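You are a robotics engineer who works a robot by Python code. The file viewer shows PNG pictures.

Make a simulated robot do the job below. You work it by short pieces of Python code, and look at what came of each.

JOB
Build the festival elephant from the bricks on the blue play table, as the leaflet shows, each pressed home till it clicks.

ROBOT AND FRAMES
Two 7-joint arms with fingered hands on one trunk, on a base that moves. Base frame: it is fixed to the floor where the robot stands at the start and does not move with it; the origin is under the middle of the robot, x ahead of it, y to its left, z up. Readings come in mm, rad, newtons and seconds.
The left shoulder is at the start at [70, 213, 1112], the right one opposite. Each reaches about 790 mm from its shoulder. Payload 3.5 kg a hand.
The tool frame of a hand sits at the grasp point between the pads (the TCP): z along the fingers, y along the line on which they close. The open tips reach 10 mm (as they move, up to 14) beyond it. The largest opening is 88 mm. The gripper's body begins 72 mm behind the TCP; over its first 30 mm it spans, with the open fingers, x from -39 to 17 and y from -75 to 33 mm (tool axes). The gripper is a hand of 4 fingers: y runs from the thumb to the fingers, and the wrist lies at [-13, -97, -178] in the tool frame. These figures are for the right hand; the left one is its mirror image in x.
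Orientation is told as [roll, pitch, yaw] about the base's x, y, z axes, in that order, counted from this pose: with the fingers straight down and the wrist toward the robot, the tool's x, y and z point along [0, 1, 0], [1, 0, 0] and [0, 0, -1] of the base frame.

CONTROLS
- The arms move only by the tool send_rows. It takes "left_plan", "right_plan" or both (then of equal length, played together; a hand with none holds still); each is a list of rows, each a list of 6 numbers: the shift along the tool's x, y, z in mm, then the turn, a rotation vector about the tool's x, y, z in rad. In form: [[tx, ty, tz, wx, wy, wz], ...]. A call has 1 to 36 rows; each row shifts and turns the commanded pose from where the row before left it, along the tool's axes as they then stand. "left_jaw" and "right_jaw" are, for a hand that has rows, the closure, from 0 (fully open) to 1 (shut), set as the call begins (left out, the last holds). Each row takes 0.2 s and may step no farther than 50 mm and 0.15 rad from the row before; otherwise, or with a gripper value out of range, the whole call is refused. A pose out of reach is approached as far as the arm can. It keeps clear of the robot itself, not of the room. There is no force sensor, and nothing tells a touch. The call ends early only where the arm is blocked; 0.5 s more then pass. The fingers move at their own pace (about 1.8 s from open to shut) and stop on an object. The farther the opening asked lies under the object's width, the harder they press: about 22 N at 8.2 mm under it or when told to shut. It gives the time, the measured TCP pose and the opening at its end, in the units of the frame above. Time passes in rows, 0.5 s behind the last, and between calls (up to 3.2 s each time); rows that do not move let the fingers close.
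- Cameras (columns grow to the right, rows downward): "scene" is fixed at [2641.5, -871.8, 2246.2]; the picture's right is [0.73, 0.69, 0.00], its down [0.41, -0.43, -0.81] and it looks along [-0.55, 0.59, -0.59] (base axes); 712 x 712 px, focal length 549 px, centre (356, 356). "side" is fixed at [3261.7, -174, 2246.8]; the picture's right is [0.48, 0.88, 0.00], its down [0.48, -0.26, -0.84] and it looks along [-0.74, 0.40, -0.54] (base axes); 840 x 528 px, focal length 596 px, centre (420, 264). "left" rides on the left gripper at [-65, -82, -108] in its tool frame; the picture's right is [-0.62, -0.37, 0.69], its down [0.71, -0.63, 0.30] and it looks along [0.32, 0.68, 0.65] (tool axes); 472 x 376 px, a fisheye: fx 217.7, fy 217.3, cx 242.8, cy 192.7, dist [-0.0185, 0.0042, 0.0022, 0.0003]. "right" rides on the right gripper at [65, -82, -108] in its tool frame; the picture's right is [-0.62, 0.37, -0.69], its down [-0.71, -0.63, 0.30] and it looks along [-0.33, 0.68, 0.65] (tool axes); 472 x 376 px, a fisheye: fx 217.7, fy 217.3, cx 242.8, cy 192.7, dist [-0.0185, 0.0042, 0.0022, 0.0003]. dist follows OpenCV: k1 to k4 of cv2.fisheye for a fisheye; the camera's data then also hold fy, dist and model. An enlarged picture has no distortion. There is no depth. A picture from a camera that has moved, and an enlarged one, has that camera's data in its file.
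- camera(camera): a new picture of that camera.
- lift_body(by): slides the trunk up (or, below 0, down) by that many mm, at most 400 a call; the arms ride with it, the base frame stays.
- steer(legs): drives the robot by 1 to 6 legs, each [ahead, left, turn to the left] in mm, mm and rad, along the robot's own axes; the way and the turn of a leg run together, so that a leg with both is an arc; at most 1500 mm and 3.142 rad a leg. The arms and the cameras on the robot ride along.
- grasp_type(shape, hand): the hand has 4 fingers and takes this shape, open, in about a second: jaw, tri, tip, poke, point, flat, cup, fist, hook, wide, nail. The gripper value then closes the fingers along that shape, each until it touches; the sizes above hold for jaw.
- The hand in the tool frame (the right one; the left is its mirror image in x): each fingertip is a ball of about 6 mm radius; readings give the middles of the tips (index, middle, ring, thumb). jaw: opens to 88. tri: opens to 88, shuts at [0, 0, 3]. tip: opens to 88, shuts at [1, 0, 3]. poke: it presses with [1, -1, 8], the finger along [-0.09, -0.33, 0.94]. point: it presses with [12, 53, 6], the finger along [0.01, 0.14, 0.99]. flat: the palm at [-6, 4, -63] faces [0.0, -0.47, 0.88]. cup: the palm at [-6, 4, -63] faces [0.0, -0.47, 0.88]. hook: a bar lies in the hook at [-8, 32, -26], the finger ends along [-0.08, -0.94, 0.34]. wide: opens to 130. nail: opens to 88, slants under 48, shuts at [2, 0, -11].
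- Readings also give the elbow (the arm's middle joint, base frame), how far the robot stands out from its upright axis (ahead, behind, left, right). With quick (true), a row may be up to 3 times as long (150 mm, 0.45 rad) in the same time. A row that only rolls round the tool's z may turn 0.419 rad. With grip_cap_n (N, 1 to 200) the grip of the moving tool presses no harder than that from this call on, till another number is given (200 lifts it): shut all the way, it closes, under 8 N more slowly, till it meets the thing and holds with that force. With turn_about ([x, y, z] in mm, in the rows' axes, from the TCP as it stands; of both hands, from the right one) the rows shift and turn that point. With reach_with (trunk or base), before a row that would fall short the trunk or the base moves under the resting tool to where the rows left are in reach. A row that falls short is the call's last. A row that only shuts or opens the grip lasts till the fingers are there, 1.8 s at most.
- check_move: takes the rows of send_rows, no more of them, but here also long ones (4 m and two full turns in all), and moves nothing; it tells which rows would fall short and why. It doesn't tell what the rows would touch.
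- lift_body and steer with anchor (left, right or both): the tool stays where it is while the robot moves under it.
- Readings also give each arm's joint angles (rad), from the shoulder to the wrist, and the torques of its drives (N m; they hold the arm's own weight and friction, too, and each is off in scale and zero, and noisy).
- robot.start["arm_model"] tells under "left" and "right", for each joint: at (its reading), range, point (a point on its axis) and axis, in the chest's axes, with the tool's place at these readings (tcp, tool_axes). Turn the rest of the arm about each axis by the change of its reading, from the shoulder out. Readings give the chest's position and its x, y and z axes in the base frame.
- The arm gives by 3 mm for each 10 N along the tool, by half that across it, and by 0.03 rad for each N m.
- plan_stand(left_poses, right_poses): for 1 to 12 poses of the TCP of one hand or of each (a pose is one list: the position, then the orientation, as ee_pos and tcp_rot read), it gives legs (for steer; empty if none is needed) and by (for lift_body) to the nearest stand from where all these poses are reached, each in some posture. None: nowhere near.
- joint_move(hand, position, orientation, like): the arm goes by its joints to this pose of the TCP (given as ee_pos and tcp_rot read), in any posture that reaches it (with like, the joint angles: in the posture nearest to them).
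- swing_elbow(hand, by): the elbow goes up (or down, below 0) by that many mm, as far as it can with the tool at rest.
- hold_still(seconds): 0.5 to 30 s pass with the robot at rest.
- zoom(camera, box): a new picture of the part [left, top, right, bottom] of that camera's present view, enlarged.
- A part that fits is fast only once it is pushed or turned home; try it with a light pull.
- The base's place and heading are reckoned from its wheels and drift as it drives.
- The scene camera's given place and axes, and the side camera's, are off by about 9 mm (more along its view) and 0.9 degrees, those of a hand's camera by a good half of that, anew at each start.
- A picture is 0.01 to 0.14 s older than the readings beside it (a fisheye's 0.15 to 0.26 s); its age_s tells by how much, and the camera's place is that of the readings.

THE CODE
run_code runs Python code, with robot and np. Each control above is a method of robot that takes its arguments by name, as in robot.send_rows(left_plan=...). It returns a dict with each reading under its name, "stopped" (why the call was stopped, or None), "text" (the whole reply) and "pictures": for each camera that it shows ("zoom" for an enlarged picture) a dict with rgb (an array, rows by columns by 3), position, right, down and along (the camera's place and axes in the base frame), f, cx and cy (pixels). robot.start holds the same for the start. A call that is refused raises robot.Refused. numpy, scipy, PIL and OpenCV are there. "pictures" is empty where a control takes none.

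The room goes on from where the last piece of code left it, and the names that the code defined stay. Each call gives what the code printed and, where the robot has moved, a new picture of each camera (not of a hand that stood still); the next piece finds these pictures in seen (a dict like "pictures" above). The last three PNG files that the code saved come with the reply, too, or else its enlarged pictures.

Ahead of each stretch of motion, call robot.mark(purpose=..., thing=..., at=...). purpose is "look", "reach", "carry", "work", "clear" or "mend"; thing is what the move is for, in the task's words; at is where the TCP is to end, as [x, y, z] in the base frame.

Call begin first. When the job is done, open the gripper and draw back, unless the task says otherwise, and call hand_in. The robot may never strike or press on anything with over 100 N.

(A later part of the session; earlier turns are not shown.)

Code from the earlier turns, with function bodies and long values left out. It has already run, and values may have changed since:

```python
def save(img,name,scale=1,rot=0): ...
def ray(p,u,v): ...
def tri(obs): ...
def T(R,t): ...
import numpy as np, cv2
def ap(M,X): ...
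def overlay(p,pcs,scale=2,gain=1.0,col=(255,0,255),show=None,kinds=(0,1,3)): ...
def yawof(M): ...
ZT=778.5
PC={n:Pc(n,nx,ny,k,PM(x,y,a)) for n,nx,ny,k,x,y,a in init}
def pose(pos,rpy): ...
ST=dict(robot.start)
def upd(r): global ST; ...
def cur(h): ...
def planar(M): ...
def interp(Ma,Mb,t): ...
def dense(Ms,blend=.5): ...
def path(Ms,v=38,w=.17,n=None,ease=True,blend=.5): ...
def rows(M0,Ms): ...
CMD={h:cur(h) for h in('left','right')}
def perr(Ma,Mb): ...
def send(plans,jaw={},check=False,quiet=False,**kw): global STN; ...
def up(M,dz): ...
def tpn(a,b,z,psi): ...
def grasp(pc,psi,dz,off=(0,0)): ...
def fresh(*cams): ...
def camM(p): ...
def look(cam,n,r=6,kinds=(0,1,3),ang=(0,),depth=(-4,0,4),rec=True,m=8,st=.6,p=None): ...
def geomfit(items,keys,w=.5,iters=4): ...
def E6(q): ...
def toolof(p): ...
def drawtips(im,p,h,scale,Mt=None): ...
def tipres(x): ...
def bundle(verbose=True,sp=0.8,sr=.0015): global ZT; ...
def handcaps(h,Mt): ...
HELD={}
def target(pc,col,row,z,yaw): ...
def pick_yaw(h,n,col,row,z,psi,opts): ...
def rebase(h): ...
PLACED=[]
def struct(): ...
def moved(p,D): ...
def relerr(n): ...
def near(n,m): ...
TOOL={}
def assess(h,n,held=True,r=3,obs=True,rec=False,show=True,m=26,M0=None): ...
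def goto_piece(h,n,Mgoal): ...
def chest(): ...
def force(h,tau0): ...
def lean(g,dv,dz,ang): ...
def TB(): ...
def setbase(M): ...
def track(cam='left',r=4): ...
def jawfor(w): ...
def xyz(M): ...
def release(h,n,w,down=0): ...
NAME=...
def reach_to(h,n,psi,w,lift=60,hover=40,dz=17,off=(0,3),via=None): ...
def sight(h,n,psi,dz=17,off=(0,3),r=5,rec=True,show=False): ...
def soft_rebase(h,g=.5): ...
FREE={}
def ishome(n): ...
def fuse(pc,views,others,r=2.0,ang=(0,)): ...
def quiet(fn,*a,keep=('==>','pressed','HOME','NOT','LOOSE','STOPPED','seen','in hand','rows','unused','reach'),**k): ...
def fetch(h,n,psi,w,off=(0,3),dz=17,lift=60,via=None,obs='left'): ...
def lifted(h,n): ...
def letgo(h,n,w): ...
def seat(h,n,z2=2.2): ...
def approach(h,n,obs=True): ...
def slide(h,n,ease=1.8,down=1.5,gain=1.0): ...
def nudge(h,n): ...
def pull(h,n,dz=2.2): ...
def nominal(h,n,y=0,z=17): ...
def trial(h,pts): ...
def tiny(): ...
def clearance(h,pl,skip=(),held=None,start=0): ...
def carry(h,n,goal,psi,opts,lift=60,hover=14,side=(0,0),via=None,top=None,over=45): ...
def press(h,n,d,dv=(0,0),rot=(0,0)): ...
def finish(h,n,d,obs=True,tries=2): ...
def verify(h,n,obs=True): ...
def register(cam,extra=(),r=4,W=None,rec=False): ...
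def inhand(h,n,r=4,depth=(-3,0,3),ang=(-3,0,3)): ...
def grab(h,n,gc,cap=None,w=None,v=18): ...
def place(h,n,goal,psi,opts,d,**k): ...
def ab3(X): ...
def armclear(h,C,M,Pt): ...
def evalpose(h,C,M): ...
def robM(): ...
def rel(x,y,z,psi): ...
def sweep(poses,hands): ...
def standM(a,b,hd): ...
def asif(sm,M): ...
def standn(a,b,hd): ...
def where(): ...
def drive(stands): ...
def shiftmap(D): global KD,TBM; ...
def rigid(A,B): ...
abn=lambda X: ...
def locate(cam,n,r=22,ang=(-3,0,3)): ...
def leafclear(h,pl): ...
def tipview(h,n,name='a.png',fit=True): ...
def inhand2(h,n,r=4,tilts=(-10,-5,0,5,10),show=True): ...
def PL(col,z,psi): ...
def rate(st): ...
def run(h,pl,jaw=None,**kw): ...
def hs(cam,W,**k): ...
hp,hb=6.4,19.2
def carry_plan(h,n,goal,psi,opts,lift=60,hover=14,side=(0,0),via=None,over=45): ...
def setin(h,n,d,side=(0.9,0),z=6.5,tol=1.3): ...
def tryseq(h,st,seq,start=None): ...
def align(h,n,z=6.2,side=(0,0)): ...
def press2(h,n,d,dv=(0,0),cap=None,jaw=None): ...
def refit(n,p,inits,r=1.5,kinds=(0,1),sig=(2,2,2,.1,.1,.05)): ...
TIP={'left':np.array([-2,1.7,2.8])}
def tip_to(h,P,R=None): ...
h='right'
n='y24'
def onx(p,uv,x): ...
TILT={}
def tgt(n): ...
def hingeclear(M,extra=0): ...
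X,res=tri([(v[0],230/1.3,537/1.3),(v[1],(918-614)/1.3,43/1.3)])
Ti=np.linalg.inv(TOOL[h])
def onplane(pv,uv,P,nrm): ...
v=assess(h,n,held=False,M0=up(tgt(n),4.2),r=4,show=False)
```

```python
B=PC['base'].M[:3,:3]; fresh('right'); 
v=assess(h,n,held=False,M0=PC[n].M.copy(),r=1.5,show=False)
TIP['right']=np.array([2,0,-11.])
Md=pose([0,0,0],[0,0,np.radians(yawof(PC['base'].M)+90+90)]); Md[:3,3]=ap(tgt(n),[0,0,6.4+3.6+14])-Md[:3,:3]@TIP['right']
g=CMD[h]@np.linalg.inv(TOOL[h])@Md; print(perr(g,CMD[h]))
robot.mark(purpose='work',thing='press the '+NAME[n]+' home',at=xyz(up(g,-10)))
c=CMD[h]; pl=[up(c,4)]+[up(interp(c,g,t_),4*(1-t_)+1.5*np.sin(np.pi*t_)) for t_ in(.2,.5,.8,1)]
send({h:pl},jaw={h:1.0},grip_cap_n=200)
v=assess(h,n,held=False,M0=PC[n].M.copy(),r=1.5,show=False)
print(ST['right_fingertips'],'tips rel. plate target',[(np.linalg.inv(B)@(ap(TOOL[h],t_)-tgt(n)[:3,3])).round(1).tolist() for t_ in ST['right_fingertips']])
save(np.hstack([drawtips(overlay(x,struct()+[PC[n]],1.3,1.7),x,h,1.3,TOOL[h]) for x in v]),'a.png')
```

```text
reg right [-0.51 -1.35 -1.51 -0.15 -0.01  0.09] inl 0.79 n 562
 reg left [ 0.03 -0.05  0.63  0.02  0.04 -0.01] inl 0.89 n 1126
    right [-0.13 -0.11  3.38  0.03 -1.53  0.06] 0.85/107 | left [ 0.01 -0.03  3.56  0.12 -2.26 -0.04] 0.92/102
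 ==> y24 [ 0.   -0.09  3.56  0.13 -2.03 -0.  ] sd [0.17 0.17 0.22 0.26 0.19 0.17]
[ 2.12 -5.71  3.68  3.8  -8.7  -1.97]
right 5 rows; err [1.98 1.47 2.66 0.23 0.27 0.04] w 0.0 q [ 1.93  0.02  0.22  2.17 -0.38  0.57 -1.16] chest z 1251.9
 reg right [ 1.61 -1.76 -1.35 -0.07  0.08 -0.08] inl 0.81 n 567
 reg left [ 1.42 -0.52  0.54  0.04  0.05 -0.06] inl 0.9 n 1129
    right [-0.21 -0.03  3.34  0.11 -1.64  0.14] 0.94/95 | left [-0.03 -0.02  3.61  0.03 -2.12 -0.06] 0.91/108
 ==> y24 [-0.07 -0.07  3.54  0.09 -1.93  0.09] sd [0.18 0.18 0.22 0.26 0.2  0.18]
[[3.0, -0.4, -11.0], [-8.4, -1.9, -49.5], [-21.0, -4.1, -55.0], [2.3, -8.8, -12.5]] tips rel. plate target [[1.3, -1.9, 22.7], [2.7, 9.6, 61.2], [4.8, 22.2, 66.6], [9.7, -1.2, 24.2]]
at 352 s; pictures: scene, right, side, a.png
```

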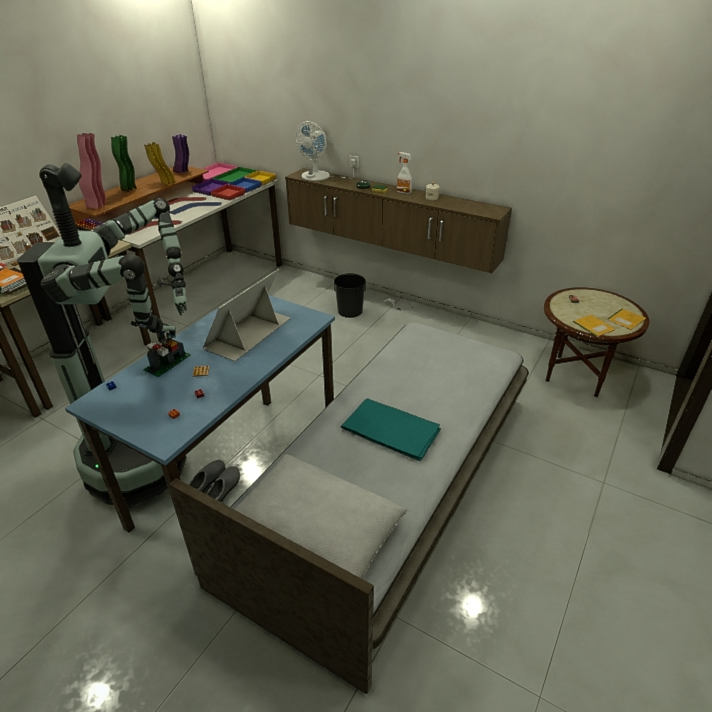

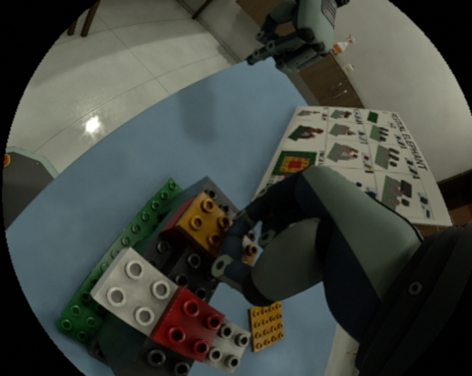

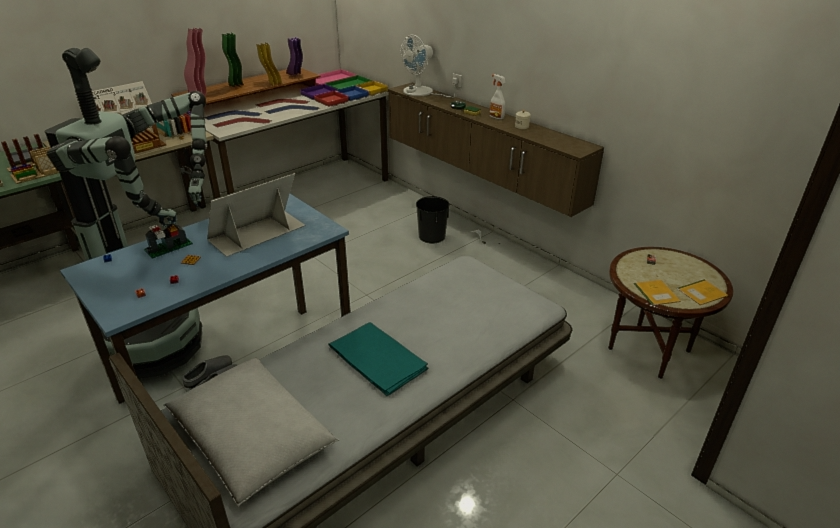

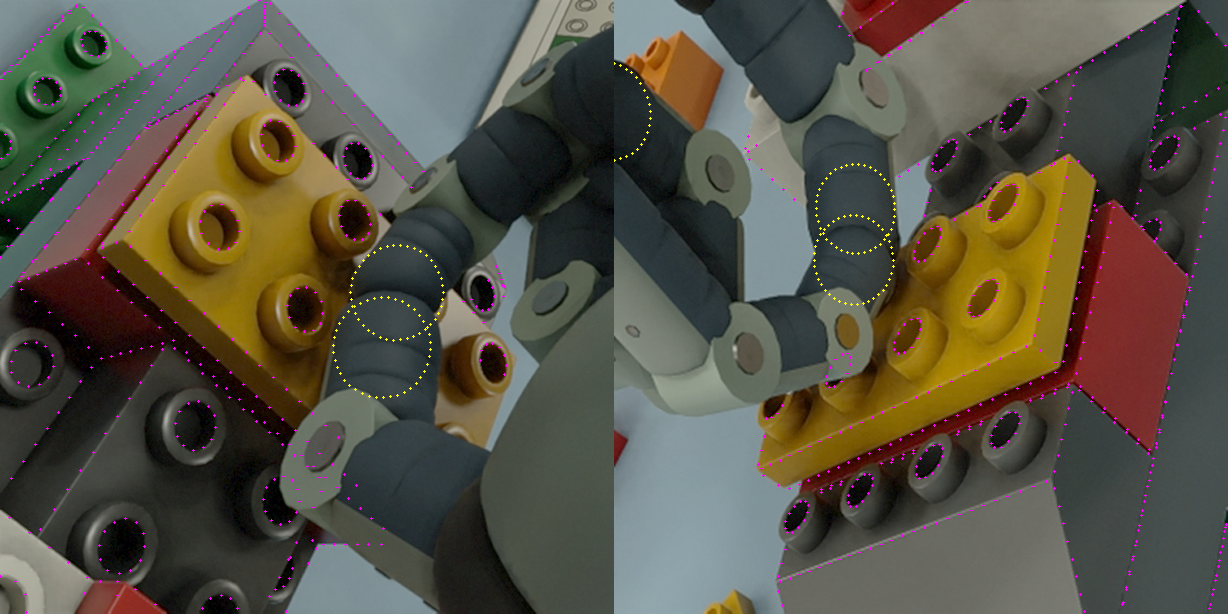

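```python
FREE[h]=(np.array(ST[h+'_joint torques']),cur(h)[:3,3]-CMD[h][:3,3],CMD[h]@np.linalg.inv(TOOL[h]))
c=CMD[h]; g=T(c[:3,:3],c[:3,3]+B@[-4.8,1.3,0])
send({h:[up(interp(c,g,.6),0),up(g,-1.5)]+[up(g,-z) for z in(4.5,8,11.5,15,18,20.5)]},quiet=True)
print('give',cur(h)[:3,3]-CMD[h][:3,3]-FREE[h][1],'F',force(h,FREE[h][0]),ST['right_fingertips'])
v=assess(h,n,held=False,M0=up(tgt(n),1),r=2,show=False)
print('tips rel. plate target',[(np.linalg.inv(B)@(ap(TOOL[h],t_)-tgt(n)[:3,3])).round(1).tolist() for t_ in ST['right_fingertips']])
save(np.hstack([drawtips(overlay(x,struct()+[PC[n]],1.3,1.7),x,h,1.3,TOOL[h]) for x in v]),'a.png')
```

```text
give [-1.76 -0.26 12.6 ] F [ -0.81   4.25 -28.87] [[3.8, -0.7, -13.1], [-8.4, -1.9, -49.5], [-22.1, -4.0, -54.9], [2.1, -7.8, -14.4]]
 reg right [ 0.81 -1.97 -0.73 -0.24 -0.01 -0.1 ] inl 0.81 n 571
 reg left [ 1.84 -1.39 -0.35 -0.03 -0.01 -0.12] inl 0.9 n 1120
    right [-0.13 -0.11  0.05  0.11  0.87 -0.04] 0.92/87 | left [ 0.   -0.13 -0.05 -0.22 -0.04 -0.22] 0.90/90
 ==> y24 [-0.07 -0.13  0.04 -0.03  0.37 -0.05] sd [0.18 0.19 0.23 0.25 0.25 0.2 ]
tips rel. plate target [[-3.9, -0.8, 16.8], [-2.5, 11.4, 53.2], [-0.5, 25.1, 58.5], [3.2, 0.9, 18.0]]
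at 354 s; pictures: scene, right, side, a.png
```

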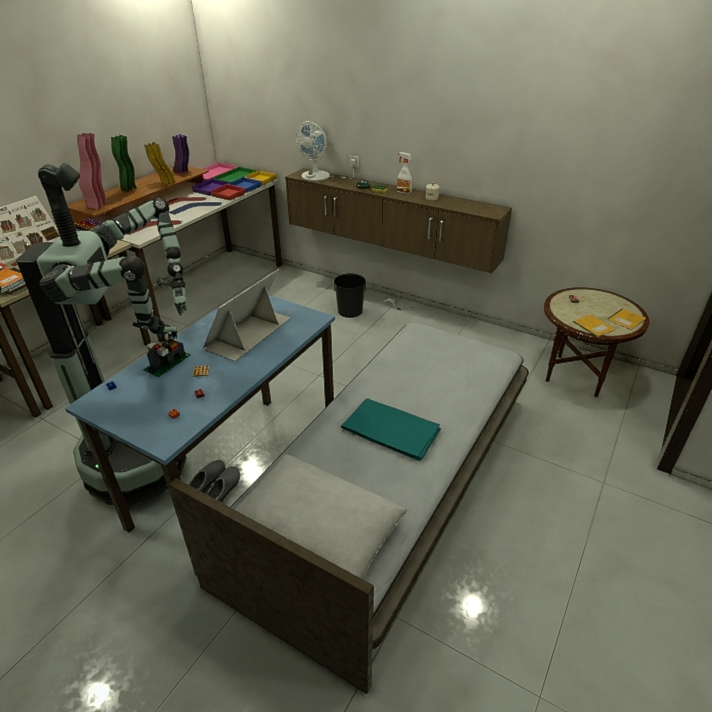

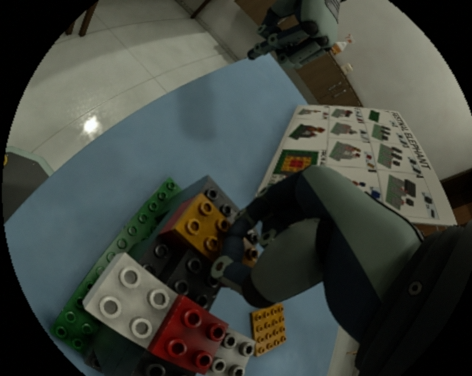

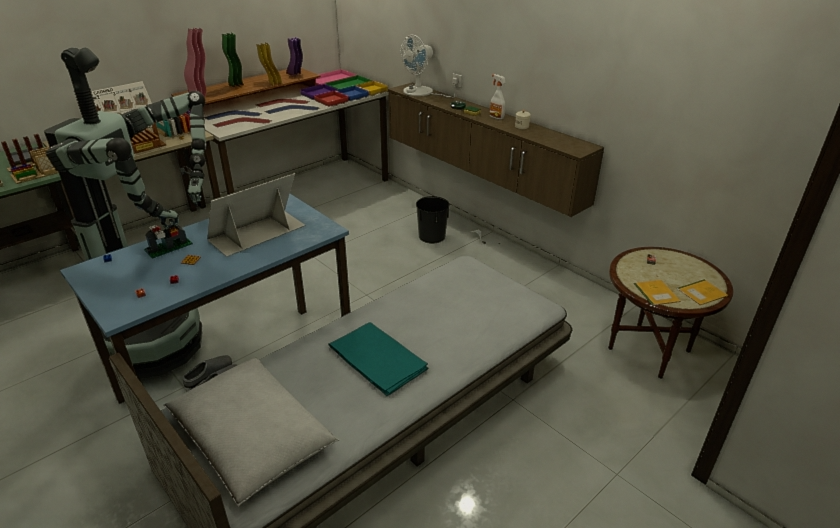

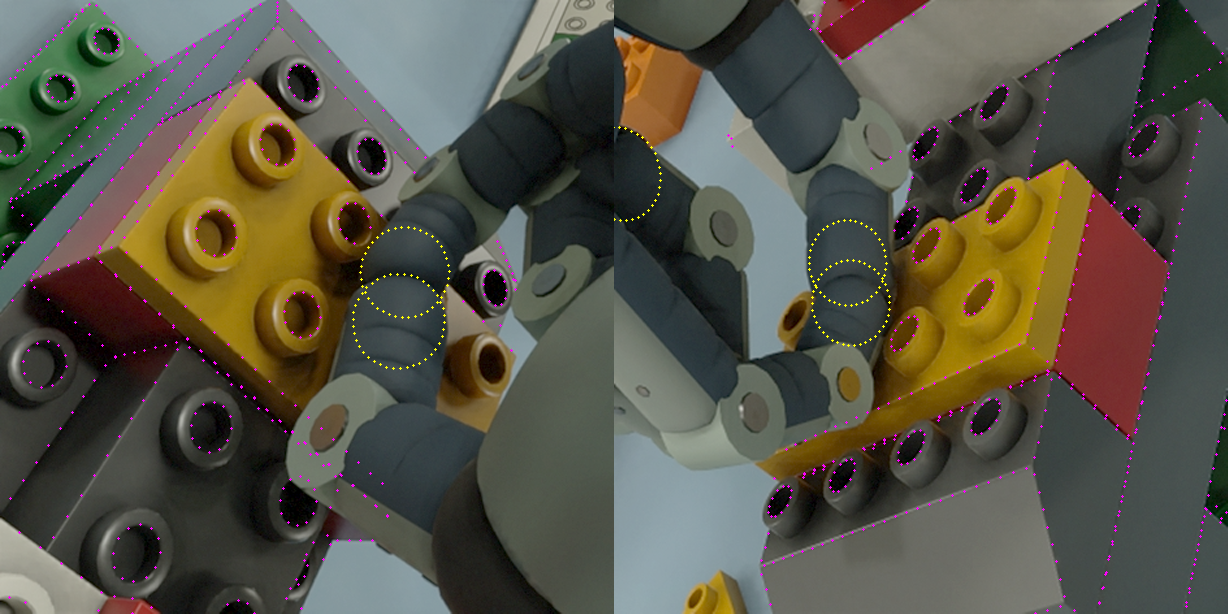

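```python
PLACED.append('y24'); PC['y24'].M=tgt('y24')
h='right'; n='orange'
g=grasp(PC[n],82,18,(0,2)); hv=up(g,42); c=CMD[h]
pl=[up(c,8),up(c,20)]+path([up(c,20),up(c,62),tpn(260,380,915,86),up(hv,35),hv],ease=False)
pl=pl[:-1]+[interp(pl[-2],pl[-1],.7),pl[-1]]
print(clearance(h,pl))
robot.mark(purpose='reach',thing=NAME[n],at=xyz(g)); run(h,pl)
upd(robot.grasp_type(shape='tri',hand='right'))
p=track('left'); save(overlay(p,struct(),1.5,1.7),'b.png')
gc=sight(h,n,82,dz=18,off=(0,2),rec=False,r=8); print(perr(gc,CMD[h])); assert np.abs(perr(gc,CMD[h])[:2]).max()<10
p=grab(h,n,gc,w=52); save(drawtips(overlay(p,[PC[n]],1.5,1.7),p,h,1.5),'a.png')
pl=carry_plan(h,n,(3.5,2.5,2*hp+4*hb),90,(0,90,180,-90),lift=90,via=[tpn(230,450,935,88)],over=25,hover=14)
print(clearance(h,pl,held=n)); print(send({h:pl+[up(pl[-1],-14),up(pl[-1],-25)]},check=True).split('\nright fingertips')[0][:200])
```

```text
[(-7, 'y24'), (-2, 'y24'), (18, 'y24'), (32, 'redpl'), (36, 'white'), (51, 'white'), (73, 'white'), (100, 'white'), (130, 'white'), (121, 'red22'), (113, 'orange'), (90, 'orange'), (70, 'orange'), (50, 'orange'), (42, 'orange')]
right 15 rows; err [ 1.42 -0.82  1.76  0.11  0.12 -0.08] w 0.0 q [ 1.73  0.78 -0.15  1.23 -0.75 -0.41 -1.35] chest z 1252.6
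 reg left [ 1.73 -0.78  0.06 -0.07  0.06 -0.15] inl 0.92 n 1373
seen orange [ 984.96 -253.51  781.04   -0.05   -0.16    3.75] inl 0.99 n 141
[ -1.74   1.34 -44.12   0.03  -0.19   0.34]
right 1 rows; err [-0.13  1.45 -0.22  0.44  0.05 -0.42] w 25.2 q [ 1.51  0.78 -0.01  1.07 -0.77 -0.39 -1.33] chest z 1252.6
in hand orange [ -0.47  -0.14 -16.45  -0.53  -0.32 179.88] inl 0.9 n 108
15 rows clearance [(9, 'y24')] leaflet 102
[(90, 'red22'), (89, 'red22'), (89, 'red22'), (87, 'red22'), (87, 'red22'), (89, 'red22'), (101, 'red22'), (109, 'white'), (85, 'white'), (62, 'white'), (41, 'white'), (35, 'white'), (32, 'redpl'), (20, 'y24'), (9, 'y24')]
every row is in reach
at 362 s; pictures: scene, right, side, b.png, a.png
```

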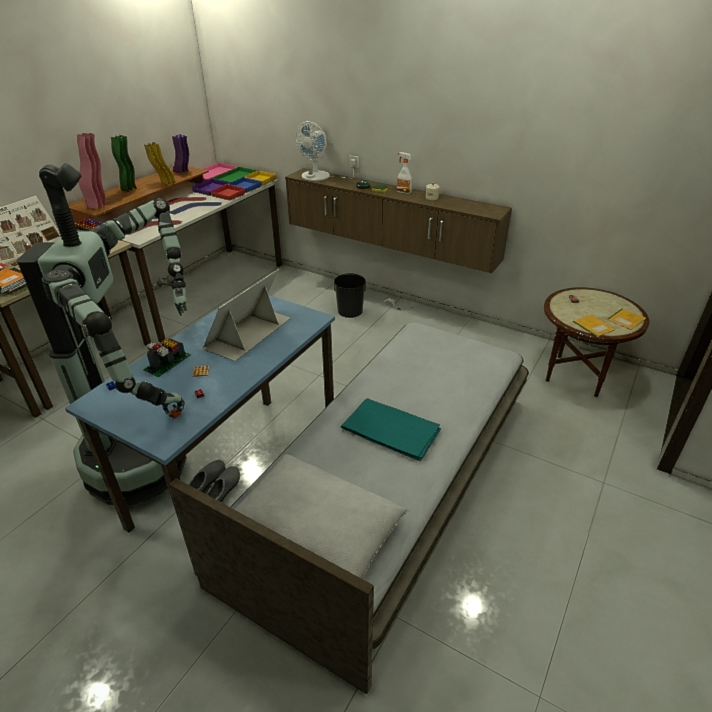

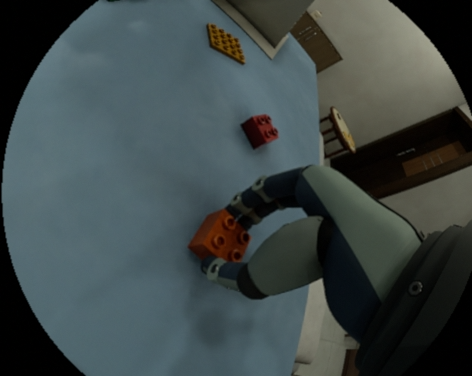

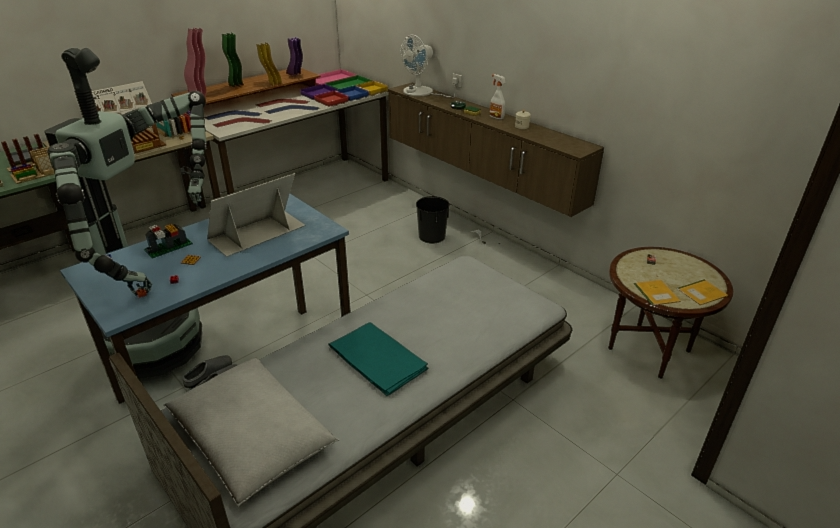

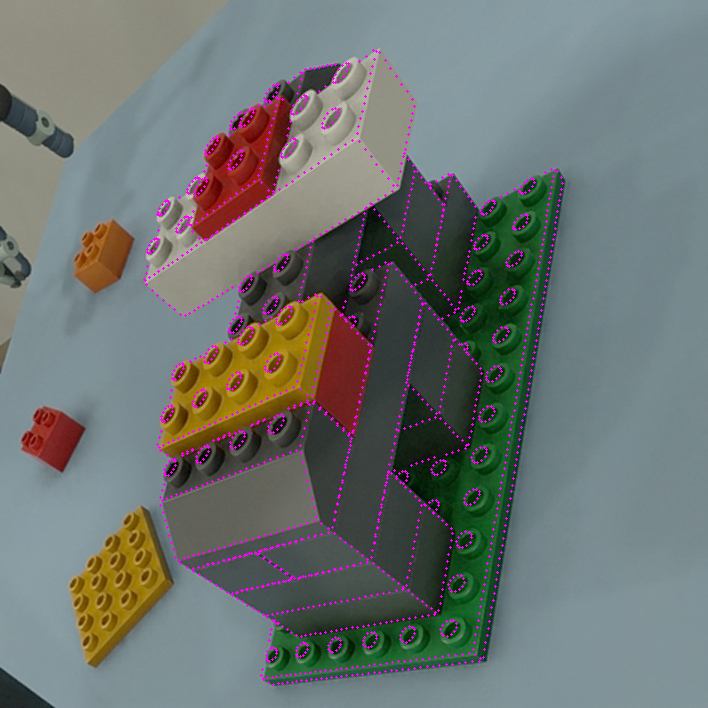

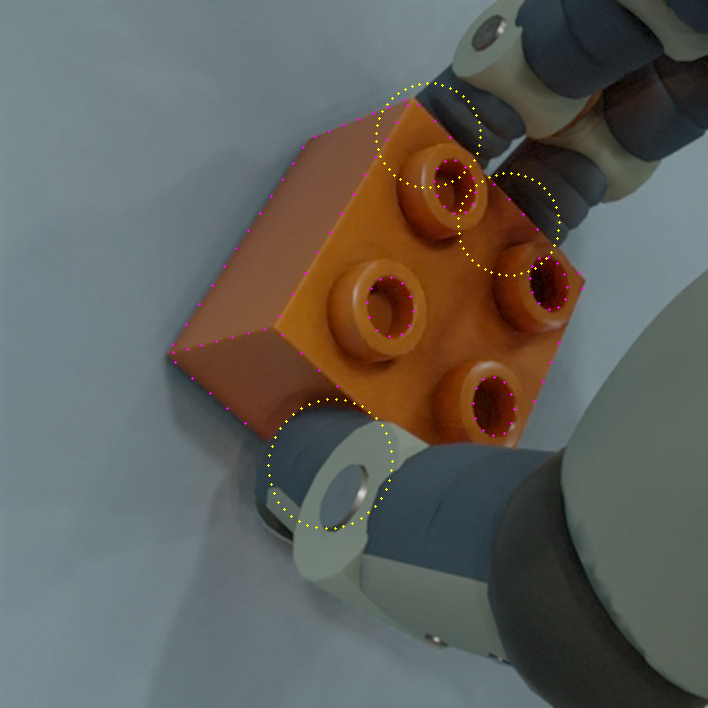

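```python
def align(h,n,z=6.2,side=(0,0)):
    Tg=tgt(n); Tg=T(Tg[:3,:3],Tg[:3,3]+PC['base'].M[:3,:2]@np.array(side,float))
    g=goto_piece(h,n,up(Tg,z)); c=CMD[h]; dz=c[2,3]-g[2,3]
    gh=up(g,dz)
    send({h:[up(interp(c,gh,.55),-dz*.25),up(g,dz*.35),up(g,dz*.1),g] if dz>3 else [up(g,dz*.4),g]},quiet=True)
robot.mark(purpose='carry',thing=NAME[n],at=xyz(tgt(n)@np.linalg.inv(HELD[h,n])))
run(h,pl); v=assess(h,n,rec=True,r=4); e=relerr(n)
assert np.abs(e[:2]).max()<7 and 8<e[2]<20 and np.abs(e[3:]).max()<6
ok=quiet(setin,h,n,12,side=(0,0)); print(ok)
```

```text
right 15 rows; err [ 0.21 -2.17  0.3  -0.2   0.05 -0.12] w 26.3 q [ 2.03  0.02  0.22  2.24 -0.39  0.56 -1.12] chest z 1251.8
 reg right [ 1.01 -0.61 -0.79 -0.09  0.11  0.2 ] inl 0.83 n 587
 reg left [-0.04 -0.1  -0.26 -0.09  0.08  0.18] inl 0.9 n 1264
    right [ 1.84 -1.17 16.51  0.79 -0.17 -0.53] 0.93/90 | left [ 1.59 -1.25 16.31  0.62 -0.51 -0.32] 0.88/72
 ==> orange [ 1.73 -1.09 16.29  0.69 -0.35 -0.47] sd [0.18 0.19 0.21 0.27 0.23 0.23]
 slip in hand [-0.49  0.64 -0.04  0.3   0.87 -0.39] w 26.3
 ==> orange [-1.    1.95  6.62  0.52  0.2   0.06]
 slip in hand [-0.04  0.08  0.11 -0.15  0.08  0.04] w 26.3
 ==> orange [ 0.41 -0.14  5.75 -0.4  -0.02  0.14]
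 slip in hand [ 0.03 -0.02 -0.   -0.05 -0.    0.08] w 26.3
 ==> orange [-0.1   0.13  3.57  0.33  0.18 -0.02]
 slip in hand [-0.07  0.07  0.1  -0.04  0.31 -0.14] w 25.8
pressed: give [-1.06 -0.2   7.26] F [ -0.46   0.33 -15.71]
 ==> orange [-0.02 -0.06  0.05  0.09  0.18  0.33]
 slip in hand [ 0.12  0.7   2.12  0.26 -0.29  0.54] w 23.5
 ==> orange [-0.04 -0.06  0.01  0.1   0.14  0.37]
 slip in hand [ 0.14 -0.22 -1.18 -0.24  0.04 -0.03] w 22.9
HOME
True
at 372 s; pictures: scene, right, side, a.png
```

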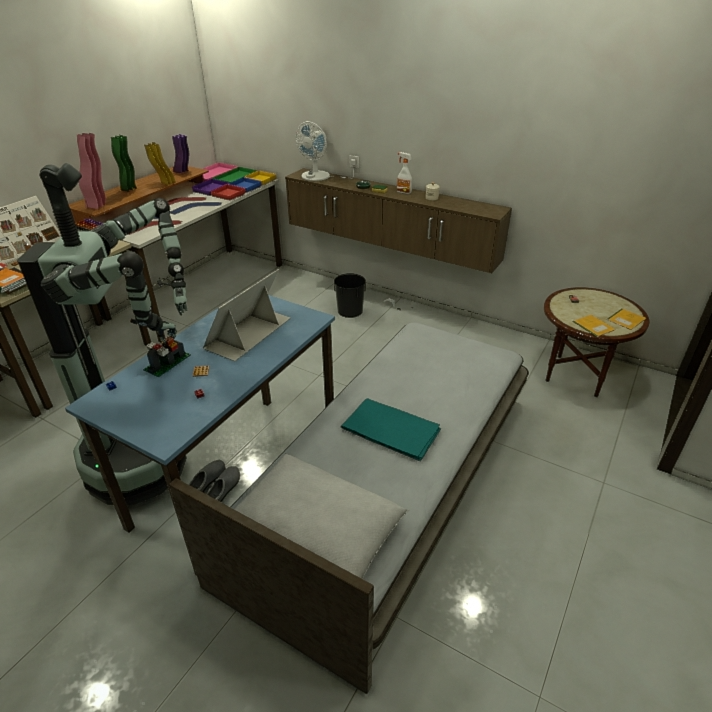

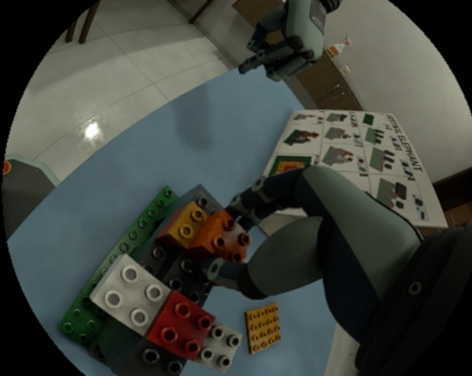

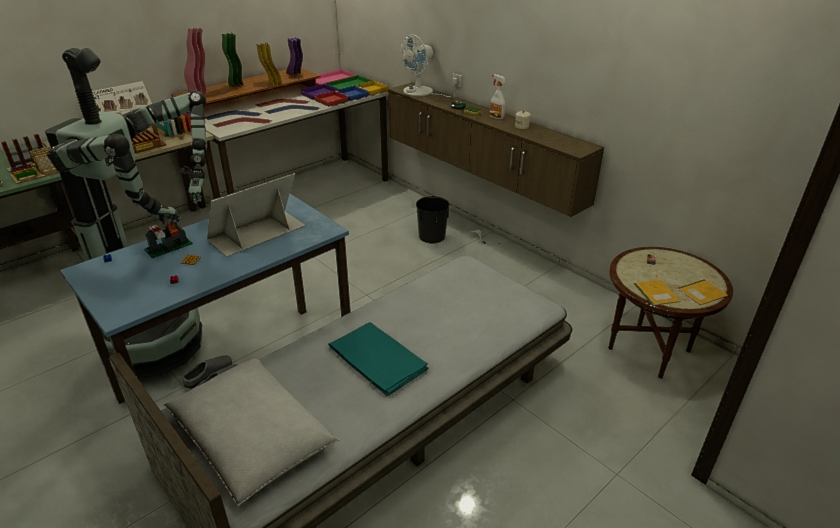

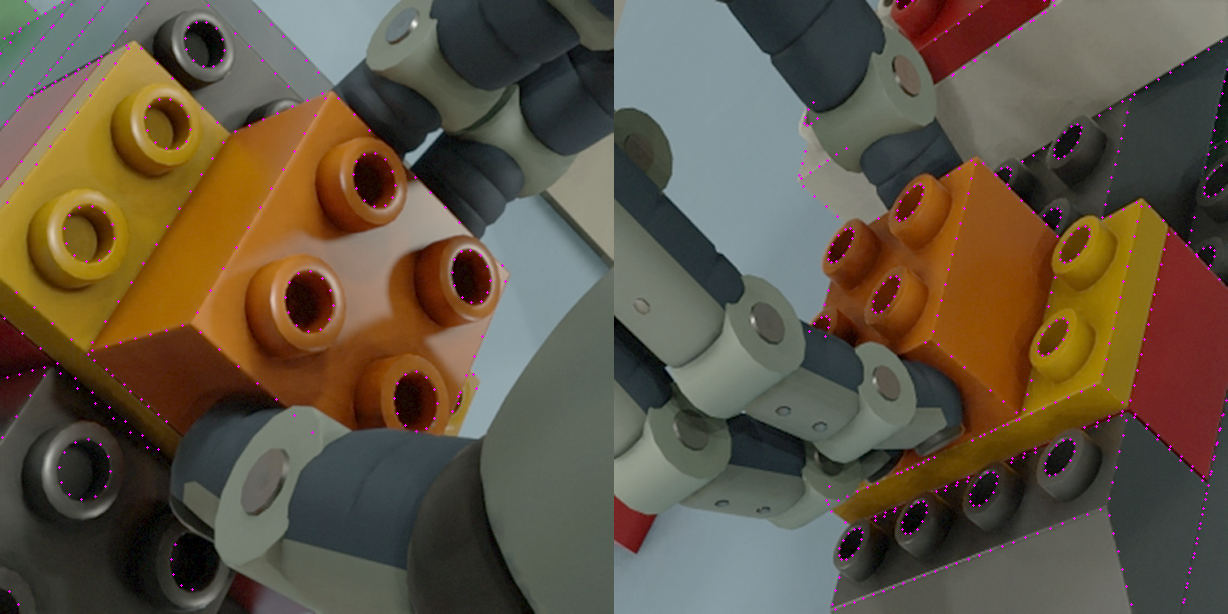

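```python
letgo(h,n,46)
n='blue'; M=locate('left',n,r=8); PC[n].M=planar(M); PC[n].M[2,3]=ZT
g=grasp(PC[n],71,17,(0,2)); hv=up(g,40); c=CMD[h]
for via in [[tpn(230,400,925,82),tpn(200,220,860,75)],[tpn(215,390,915,82),tpn(150,220,845,75)],[tpn(200,380,925,82),tpn(140,230,850,75)]]:
    pl=path([c,up(c,42)]+via+[hv]); print(len(pl),send({h:pl+[up(g,20),g]},check=True).split('\nright fingertips')[0][:160], clearance(h,pl))
tiny()
```

```text
lifted [-0.02 -0.7 ]
left blue [ 2.42 -1.58 -2.23 -0.2  -0.27  0.72] 0.87 125
15 every row is in reach [(6, 'orange'), (6, 'orange'), (18, 'orange'), (29, 'white'), (38, 'white'), (43, 'white'), (44, 'white'), (56, 'white'), (74, 's22'), (81, 'L26'), (78, 'blue'), (52, 'blue'), (31, 'blue'), (25, 'blue'), (25, 'blue')]
13 every row is in reach [(5, 'orange'), (5, 'orange'), (17, 'orange'), (22, 'white'), (22, 'white'), (18, 'white'), (33, 'white'), (45, 'L26'), (62, 'L26'), (49, 'blue'), (30, 'blue'), (24, 'blue'), (25, 'blue')]
13 every row is in reach [(5, 'orange'), (5, 'orange'), (18, 'redpl'), (28, 'white'), (21, 'white'), (15, 'white'), (30, 'white'), (36, 's22'), (56, 'L26'), (47, 'blue'), (30, 'blue'), (25, 'blue'), (25, 'blue')]
at 373 s; pictures: scene, right, side
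```

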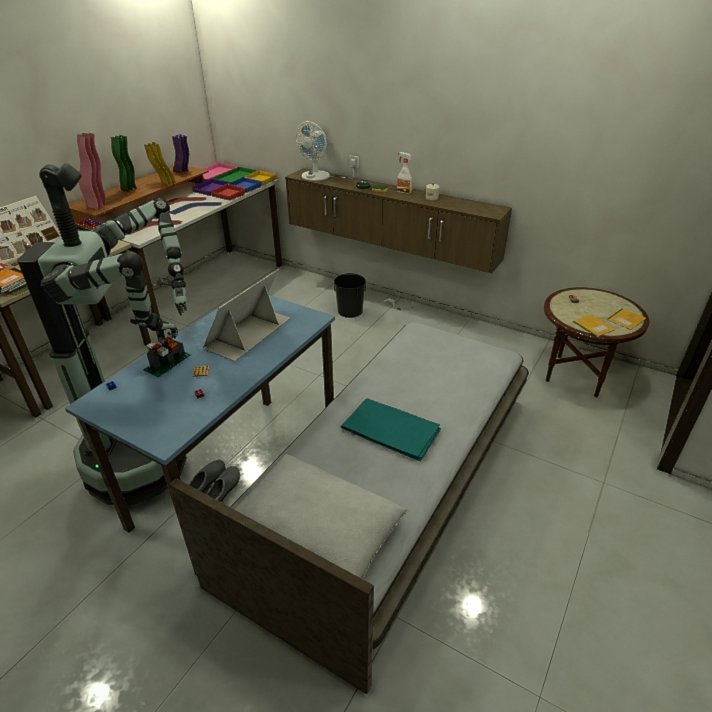

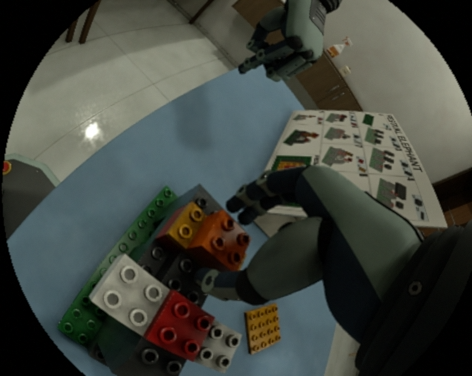

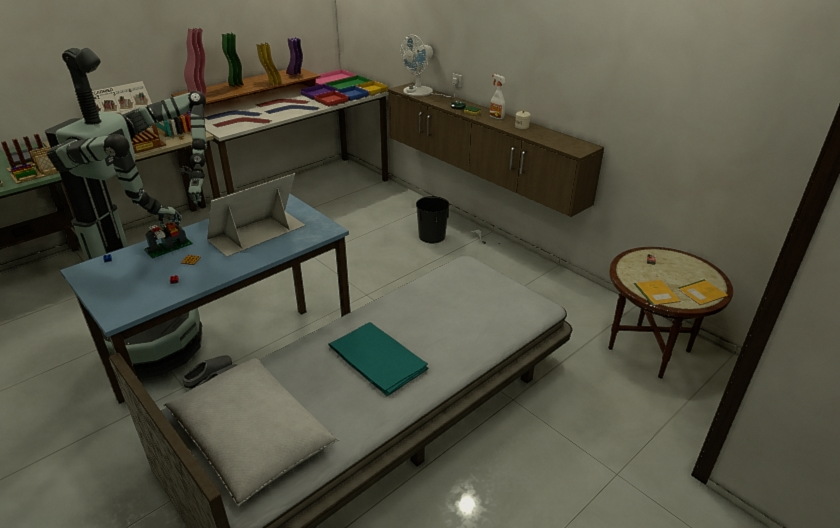

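```python
pl=path([c,up(c,44),tpn(228,400,925,82),tpn(185,220,858,75),hv])
robot.mark(purpose='reach',thing=NAME[n],at=xyz(g)); run(h,pl,jaw=jawfor(52))
track('left')
gc=sight(h,n,71,dz=17,off=(0,2),rec=False,r=7); print(perr(gc,CMD[h])); assert np.abs(perr(gc,CMD[h])[:2]).max()<10
p=grab(h,n,gc); save(drawtips(overlay(p,[PC[n]],1.5,1.7),p,h,1.5),'a.png')
pl=carry_plan(h,n,(3.5,2.5,2*hp+5*hb),90,(0,90,180,-90),lift=35,via=[tpn(195,215,865,75),tpn(235,420,945,85)],over=25,hover=14)
print(clearance(h,pl,held=n)); print(send({h:pl+[up(pl[-1],-14),up(pl[-1],-25)]},check=True).split('\nright fingertips')[0][:200])
```

```text
right 14 rows; err [-0.56  0.31  0.75 -0.27  0.15  0.12] w 51.6 q [ 1.35  1.25 -0.12  2.44 -0.98  0.34 -2.63] chest z 1251.5
 reg left [ 0.08 -0.75  0.82 -0.05  0.04  0.14] inl 0.92 n 1365
seen blue [ 635.53 -335.42  779.68   -0.21   -0.07   -6.61] inl 0.95 n 138
[ -2.88   1.62 -41.57   0.25  -0.26  -0.16]
right 1 rows; err [ 0.62  0.28  0.12 -0.08  0.18  0.4 ] w 25.4 q [ 1.04  1.14  0.15  2.27 -1.06  0.37 -2.56] chest z 1251.5
in hand blue [  -1.07   -0.87  -16.06   -0.73   -1.45 -179.96] inl 0.95 n 108
15 rows clearance [(9, 'orange')] leaflet 122
[(123, 'base'), (121, 'base'), (114, 'd23'), (109, 'd23'), (103, 'd23'), (89, 's22'), (76, 's22'), (59, 'white'), (45, 'white'), (44, 'white'), (44, 'white'), (41, 'white'), (32, 'orange'), (20, 'orange'), (9, 'orange')]
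every row is in reach
at 380 s; pictures: scene, right, side, a.png
```

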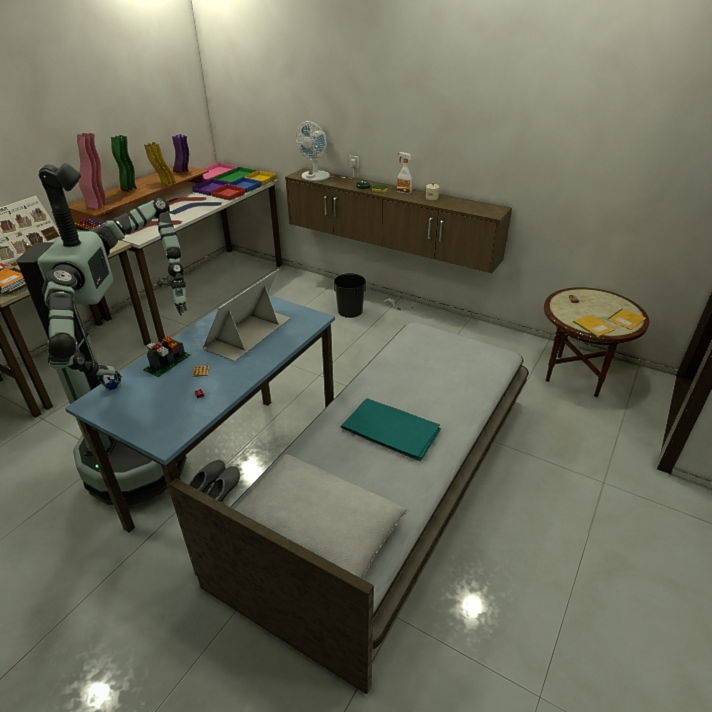

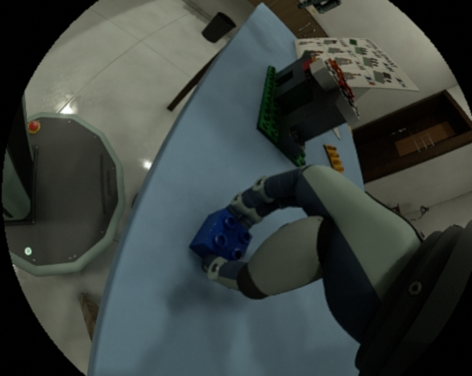

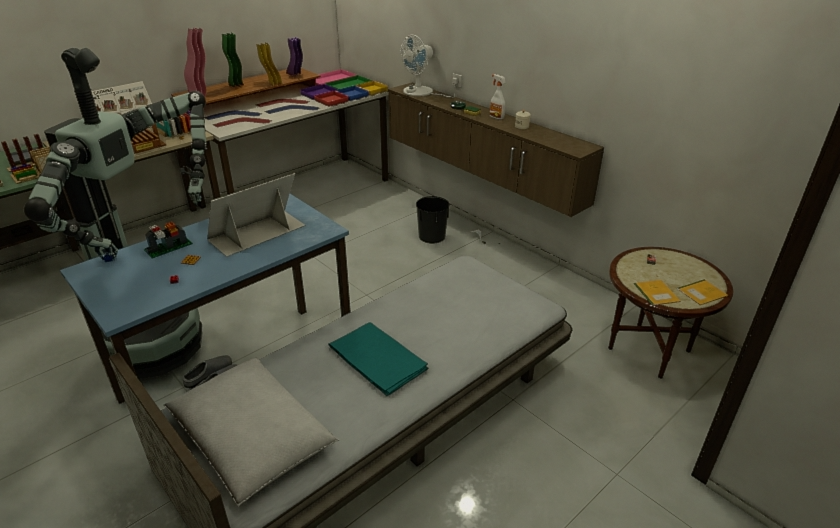

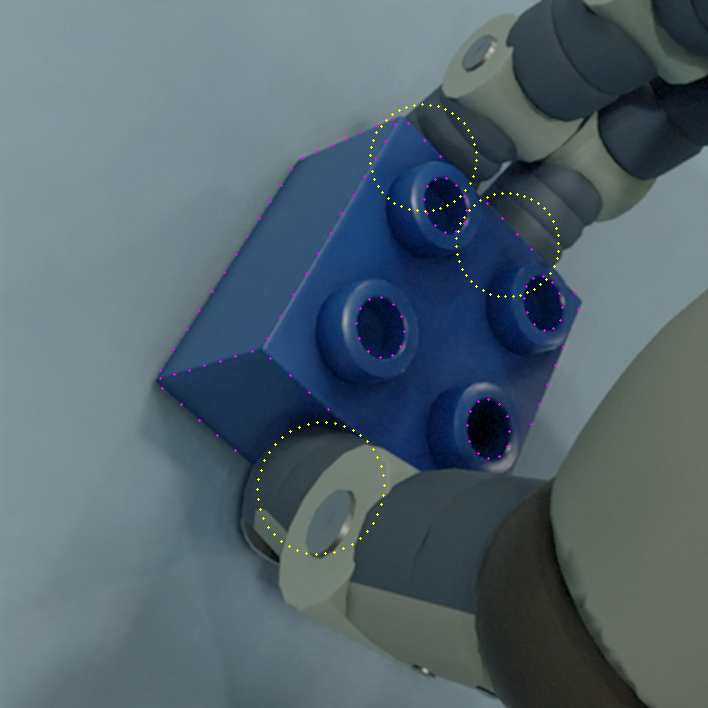

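```python
robot.mark(purpose='carry',thing=NAME[n],at=xyz(tgt(n)@np.linalg.inv(HELD[h,n])))
run(h,pl); v=assess(h,n,rec=True,r=4); e=relerr(n)
assert np.abs(e[:2]).max()<7 and 8<e[2]<20 and np.abs(e[3:]).max()<6
ok=quiet(setin,h,n,12,side=(0,0)); print(ok)
```

```text
right 15 rows; err [ 3.14 -0.77 -0.02  0.13  0.   -0.45] w 26.3 q [ 2.08  0.07  0.24  2.27 -0.36  0.52 -1.11] chest z 1252.8
 reg right [ 0.79 -0.48 -0.73 -0.17  0.02  0.14] inl 0.83 n 652
 reg left [ 0.54 -0.73  0.18 -0.02  0.04  0.03] inl 0.89 n 1295
    right [ 1.57  2.22 15.09 -0.8   0.46 -0.58] 0.74/86 | left [ 1.57  2.07 15.08 -1.08  0.01 -0.56] 0.69/71
 ==> blue [ 1.64  2.19 15.05 -0.95  0.17 -0.61] sd [0.22 0.22 0.23 0.51 0.49 0.46]
 slip in hand [-0.26  0.83 -0.38  0.03 -0.86 -0.29] w 26.3
 ==> blue [ 0.81  0.21  8.52 -0.03 -0.23  0.28]
 slip in hand [ 0.02  0.03  0.11 -0.01 -0.12  0.04] w 26.3
 ==> blue [-0.57  0.92  5.57  0.14  0.17 -0.05]
 slip in hand [-0.09 -0.1  -0.11 -0.09  0.09  0.03] w 26.3
 ==> blue [-0.07  0.08  3.56  0.32  0.33  0.05]
 slip in hand [-0.07 -0.07  0.14 -0.16  0.18  0.12] w 26.4
pressed: give [-0.64 -0.12  7.16] F [ -1.37   0.69 -17.72]
 ==> blue [-0.12  0.01 -0.04  0.11  0.4   0.23]
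 slip in hand [ 0.38  0.71  2.11  0.2  -0.36  0.32] w 24.0
 ==> blue [-0.08  0.06  0.    0.17  0.32  0.24]
 slip in hand [-0.11 -0.33 -1.3  -0.19  0.13  0.15] w 23.8
HOME
True
at 389 s; pictures: scene, right, side, a.png
```

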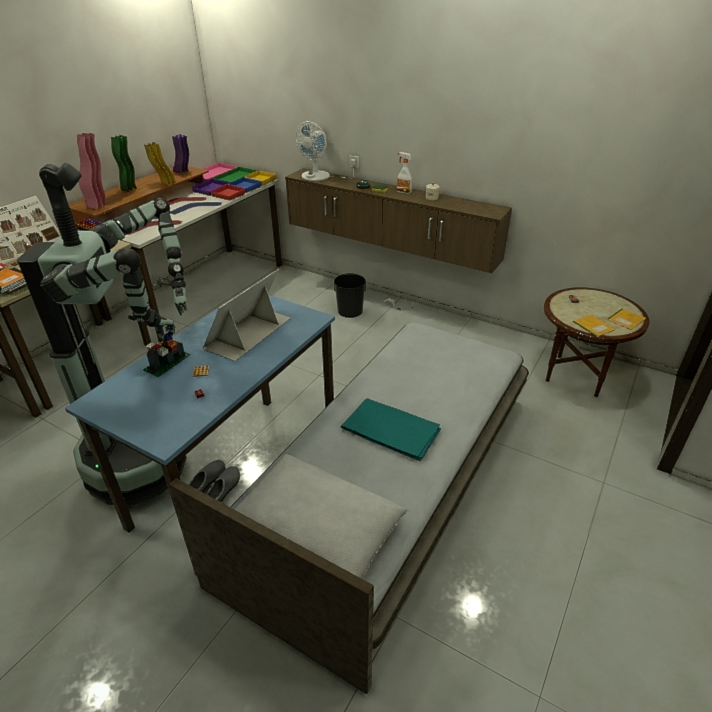

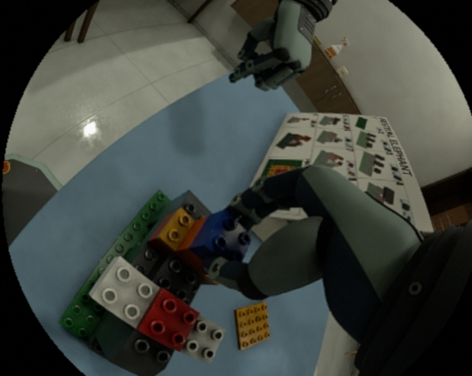

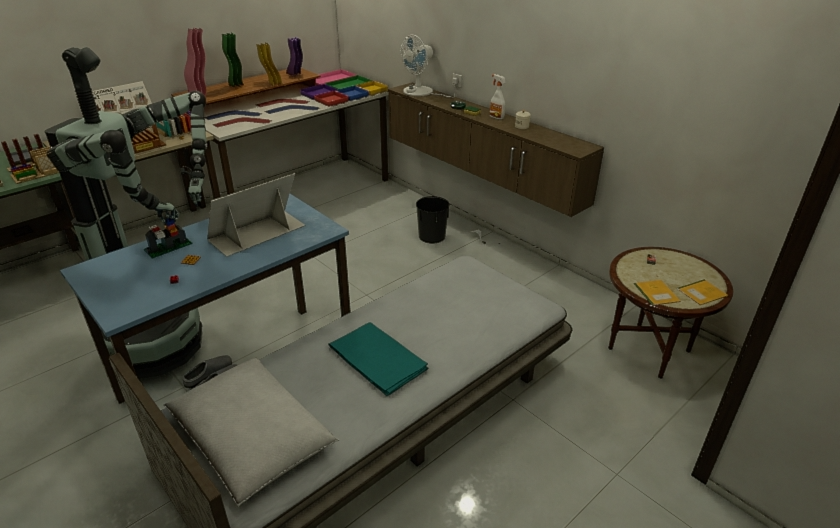

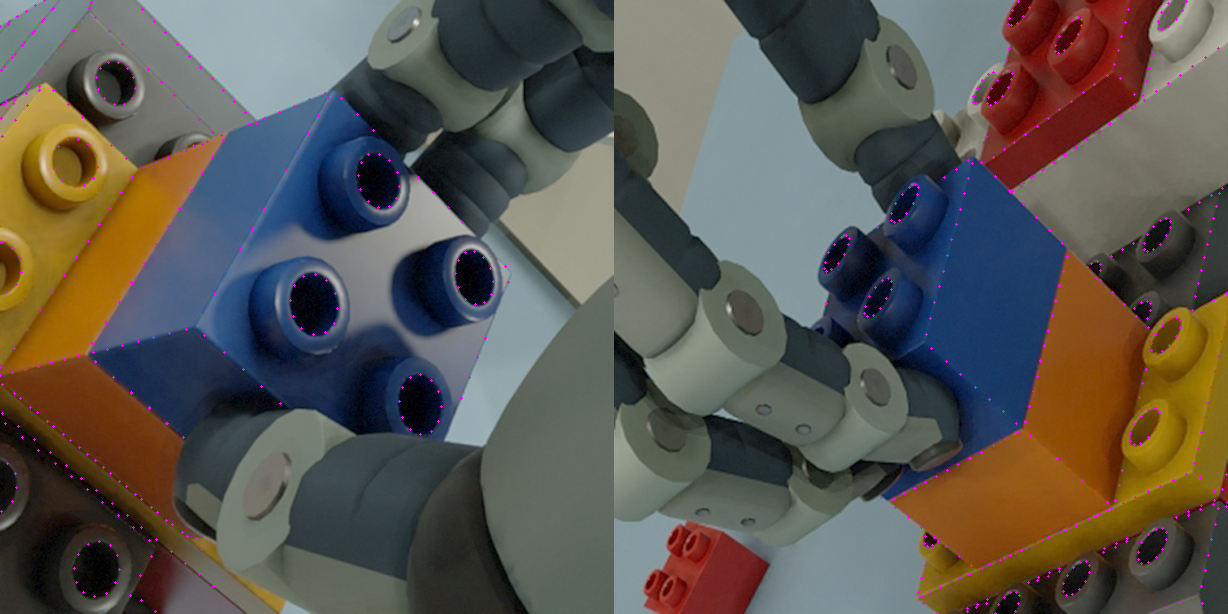

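```python
letgo(h,n,50)
n='red22'
for k_ in('red22','y44'):
    M=locate('left',k_,r=7); PC[k_].M=planar(M); PC[k_].M[2,3]=ZT
g=grasp(PC[n],63,19.5,(0,2)); hv=up(g,40); c=CMD[h]
pl=path([c,up(c,40),tpn(270,420,935,78),up(hv,35),hv]); print(clearance(h,pl),min(leafclear(h,pl)))
robot.mark(purpose='reach',thing=NAME[n],at=xyz(g)); run(h,pl)
track('left')
gc=sight(h,n,63,dz=19.3,off=(0,2),rec=False,r=7); print(perr(gc,CMD[h])); assert np.abs(perr(gc,CMD[h])[:2]).max()<10
M=locate('right','y44',r=6); PC['y44'].M=planar(M); PC['y44'].M[2,3]=ZT
p=grab(h,n,gc); save(drawtips(overlay(p,[PC[n]],1.5,1.7),p,h,1.5),'a.png')
```

```text
lifted [ 0.44 -1.25]
left red22 [ 5.54 -1.14 -4.28  0.05 -0.07  0.43] 0.89 72
left y44 [-0.29  1.61 -1.86 -0.15  0.11 -0.08] 0.93 322
[(8, 'blue'), (8, 'blue'), (18, 'blue'), (46, 'white'), (63, 'white'), (88, 'white'), (115, 'white'), (110, 'y44'), (84, 'red22'), (59, 'red22'), (39, 'red22'), (29, 'red22')] 107
right 12 rows; err [ 1.71 -1.18  0.55 -0.09 -0.33 -0.15] w 49.2 q [ 1.78  0.48 -0.01  1.43 -0.47  0.04 -0.98] chest z 1253.2
 reg left [-2.01 -0.17 -0.11  0.08  0.11  0.82] inl 0.9 n 1360
seen red22 [ 953.38 -114.33  780.47    0.6    -0.36  -15.68] inl 0.96 n 141
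[ -8.09   2.04 -41.52   0.02   0.26  -0.19]
right y44 [-2.01 -1.9   0.43  0.08 -0.03  0.1 ] 0.98 328
right 1 rows; err [ 2.3  -1.52  2.76  0.11  0.   -0.25] w 24.5 q [ 1.63  0.47  0.03  1.32 -0.49  0.06 -0.96] chest z 1253.2
in hand red22 [  -0.75   -2.12  -20.7    -0.49   -1.11 -179.88] inl 0.91 n 103
at 399 s; pictures: scene, right, side, a.png
```

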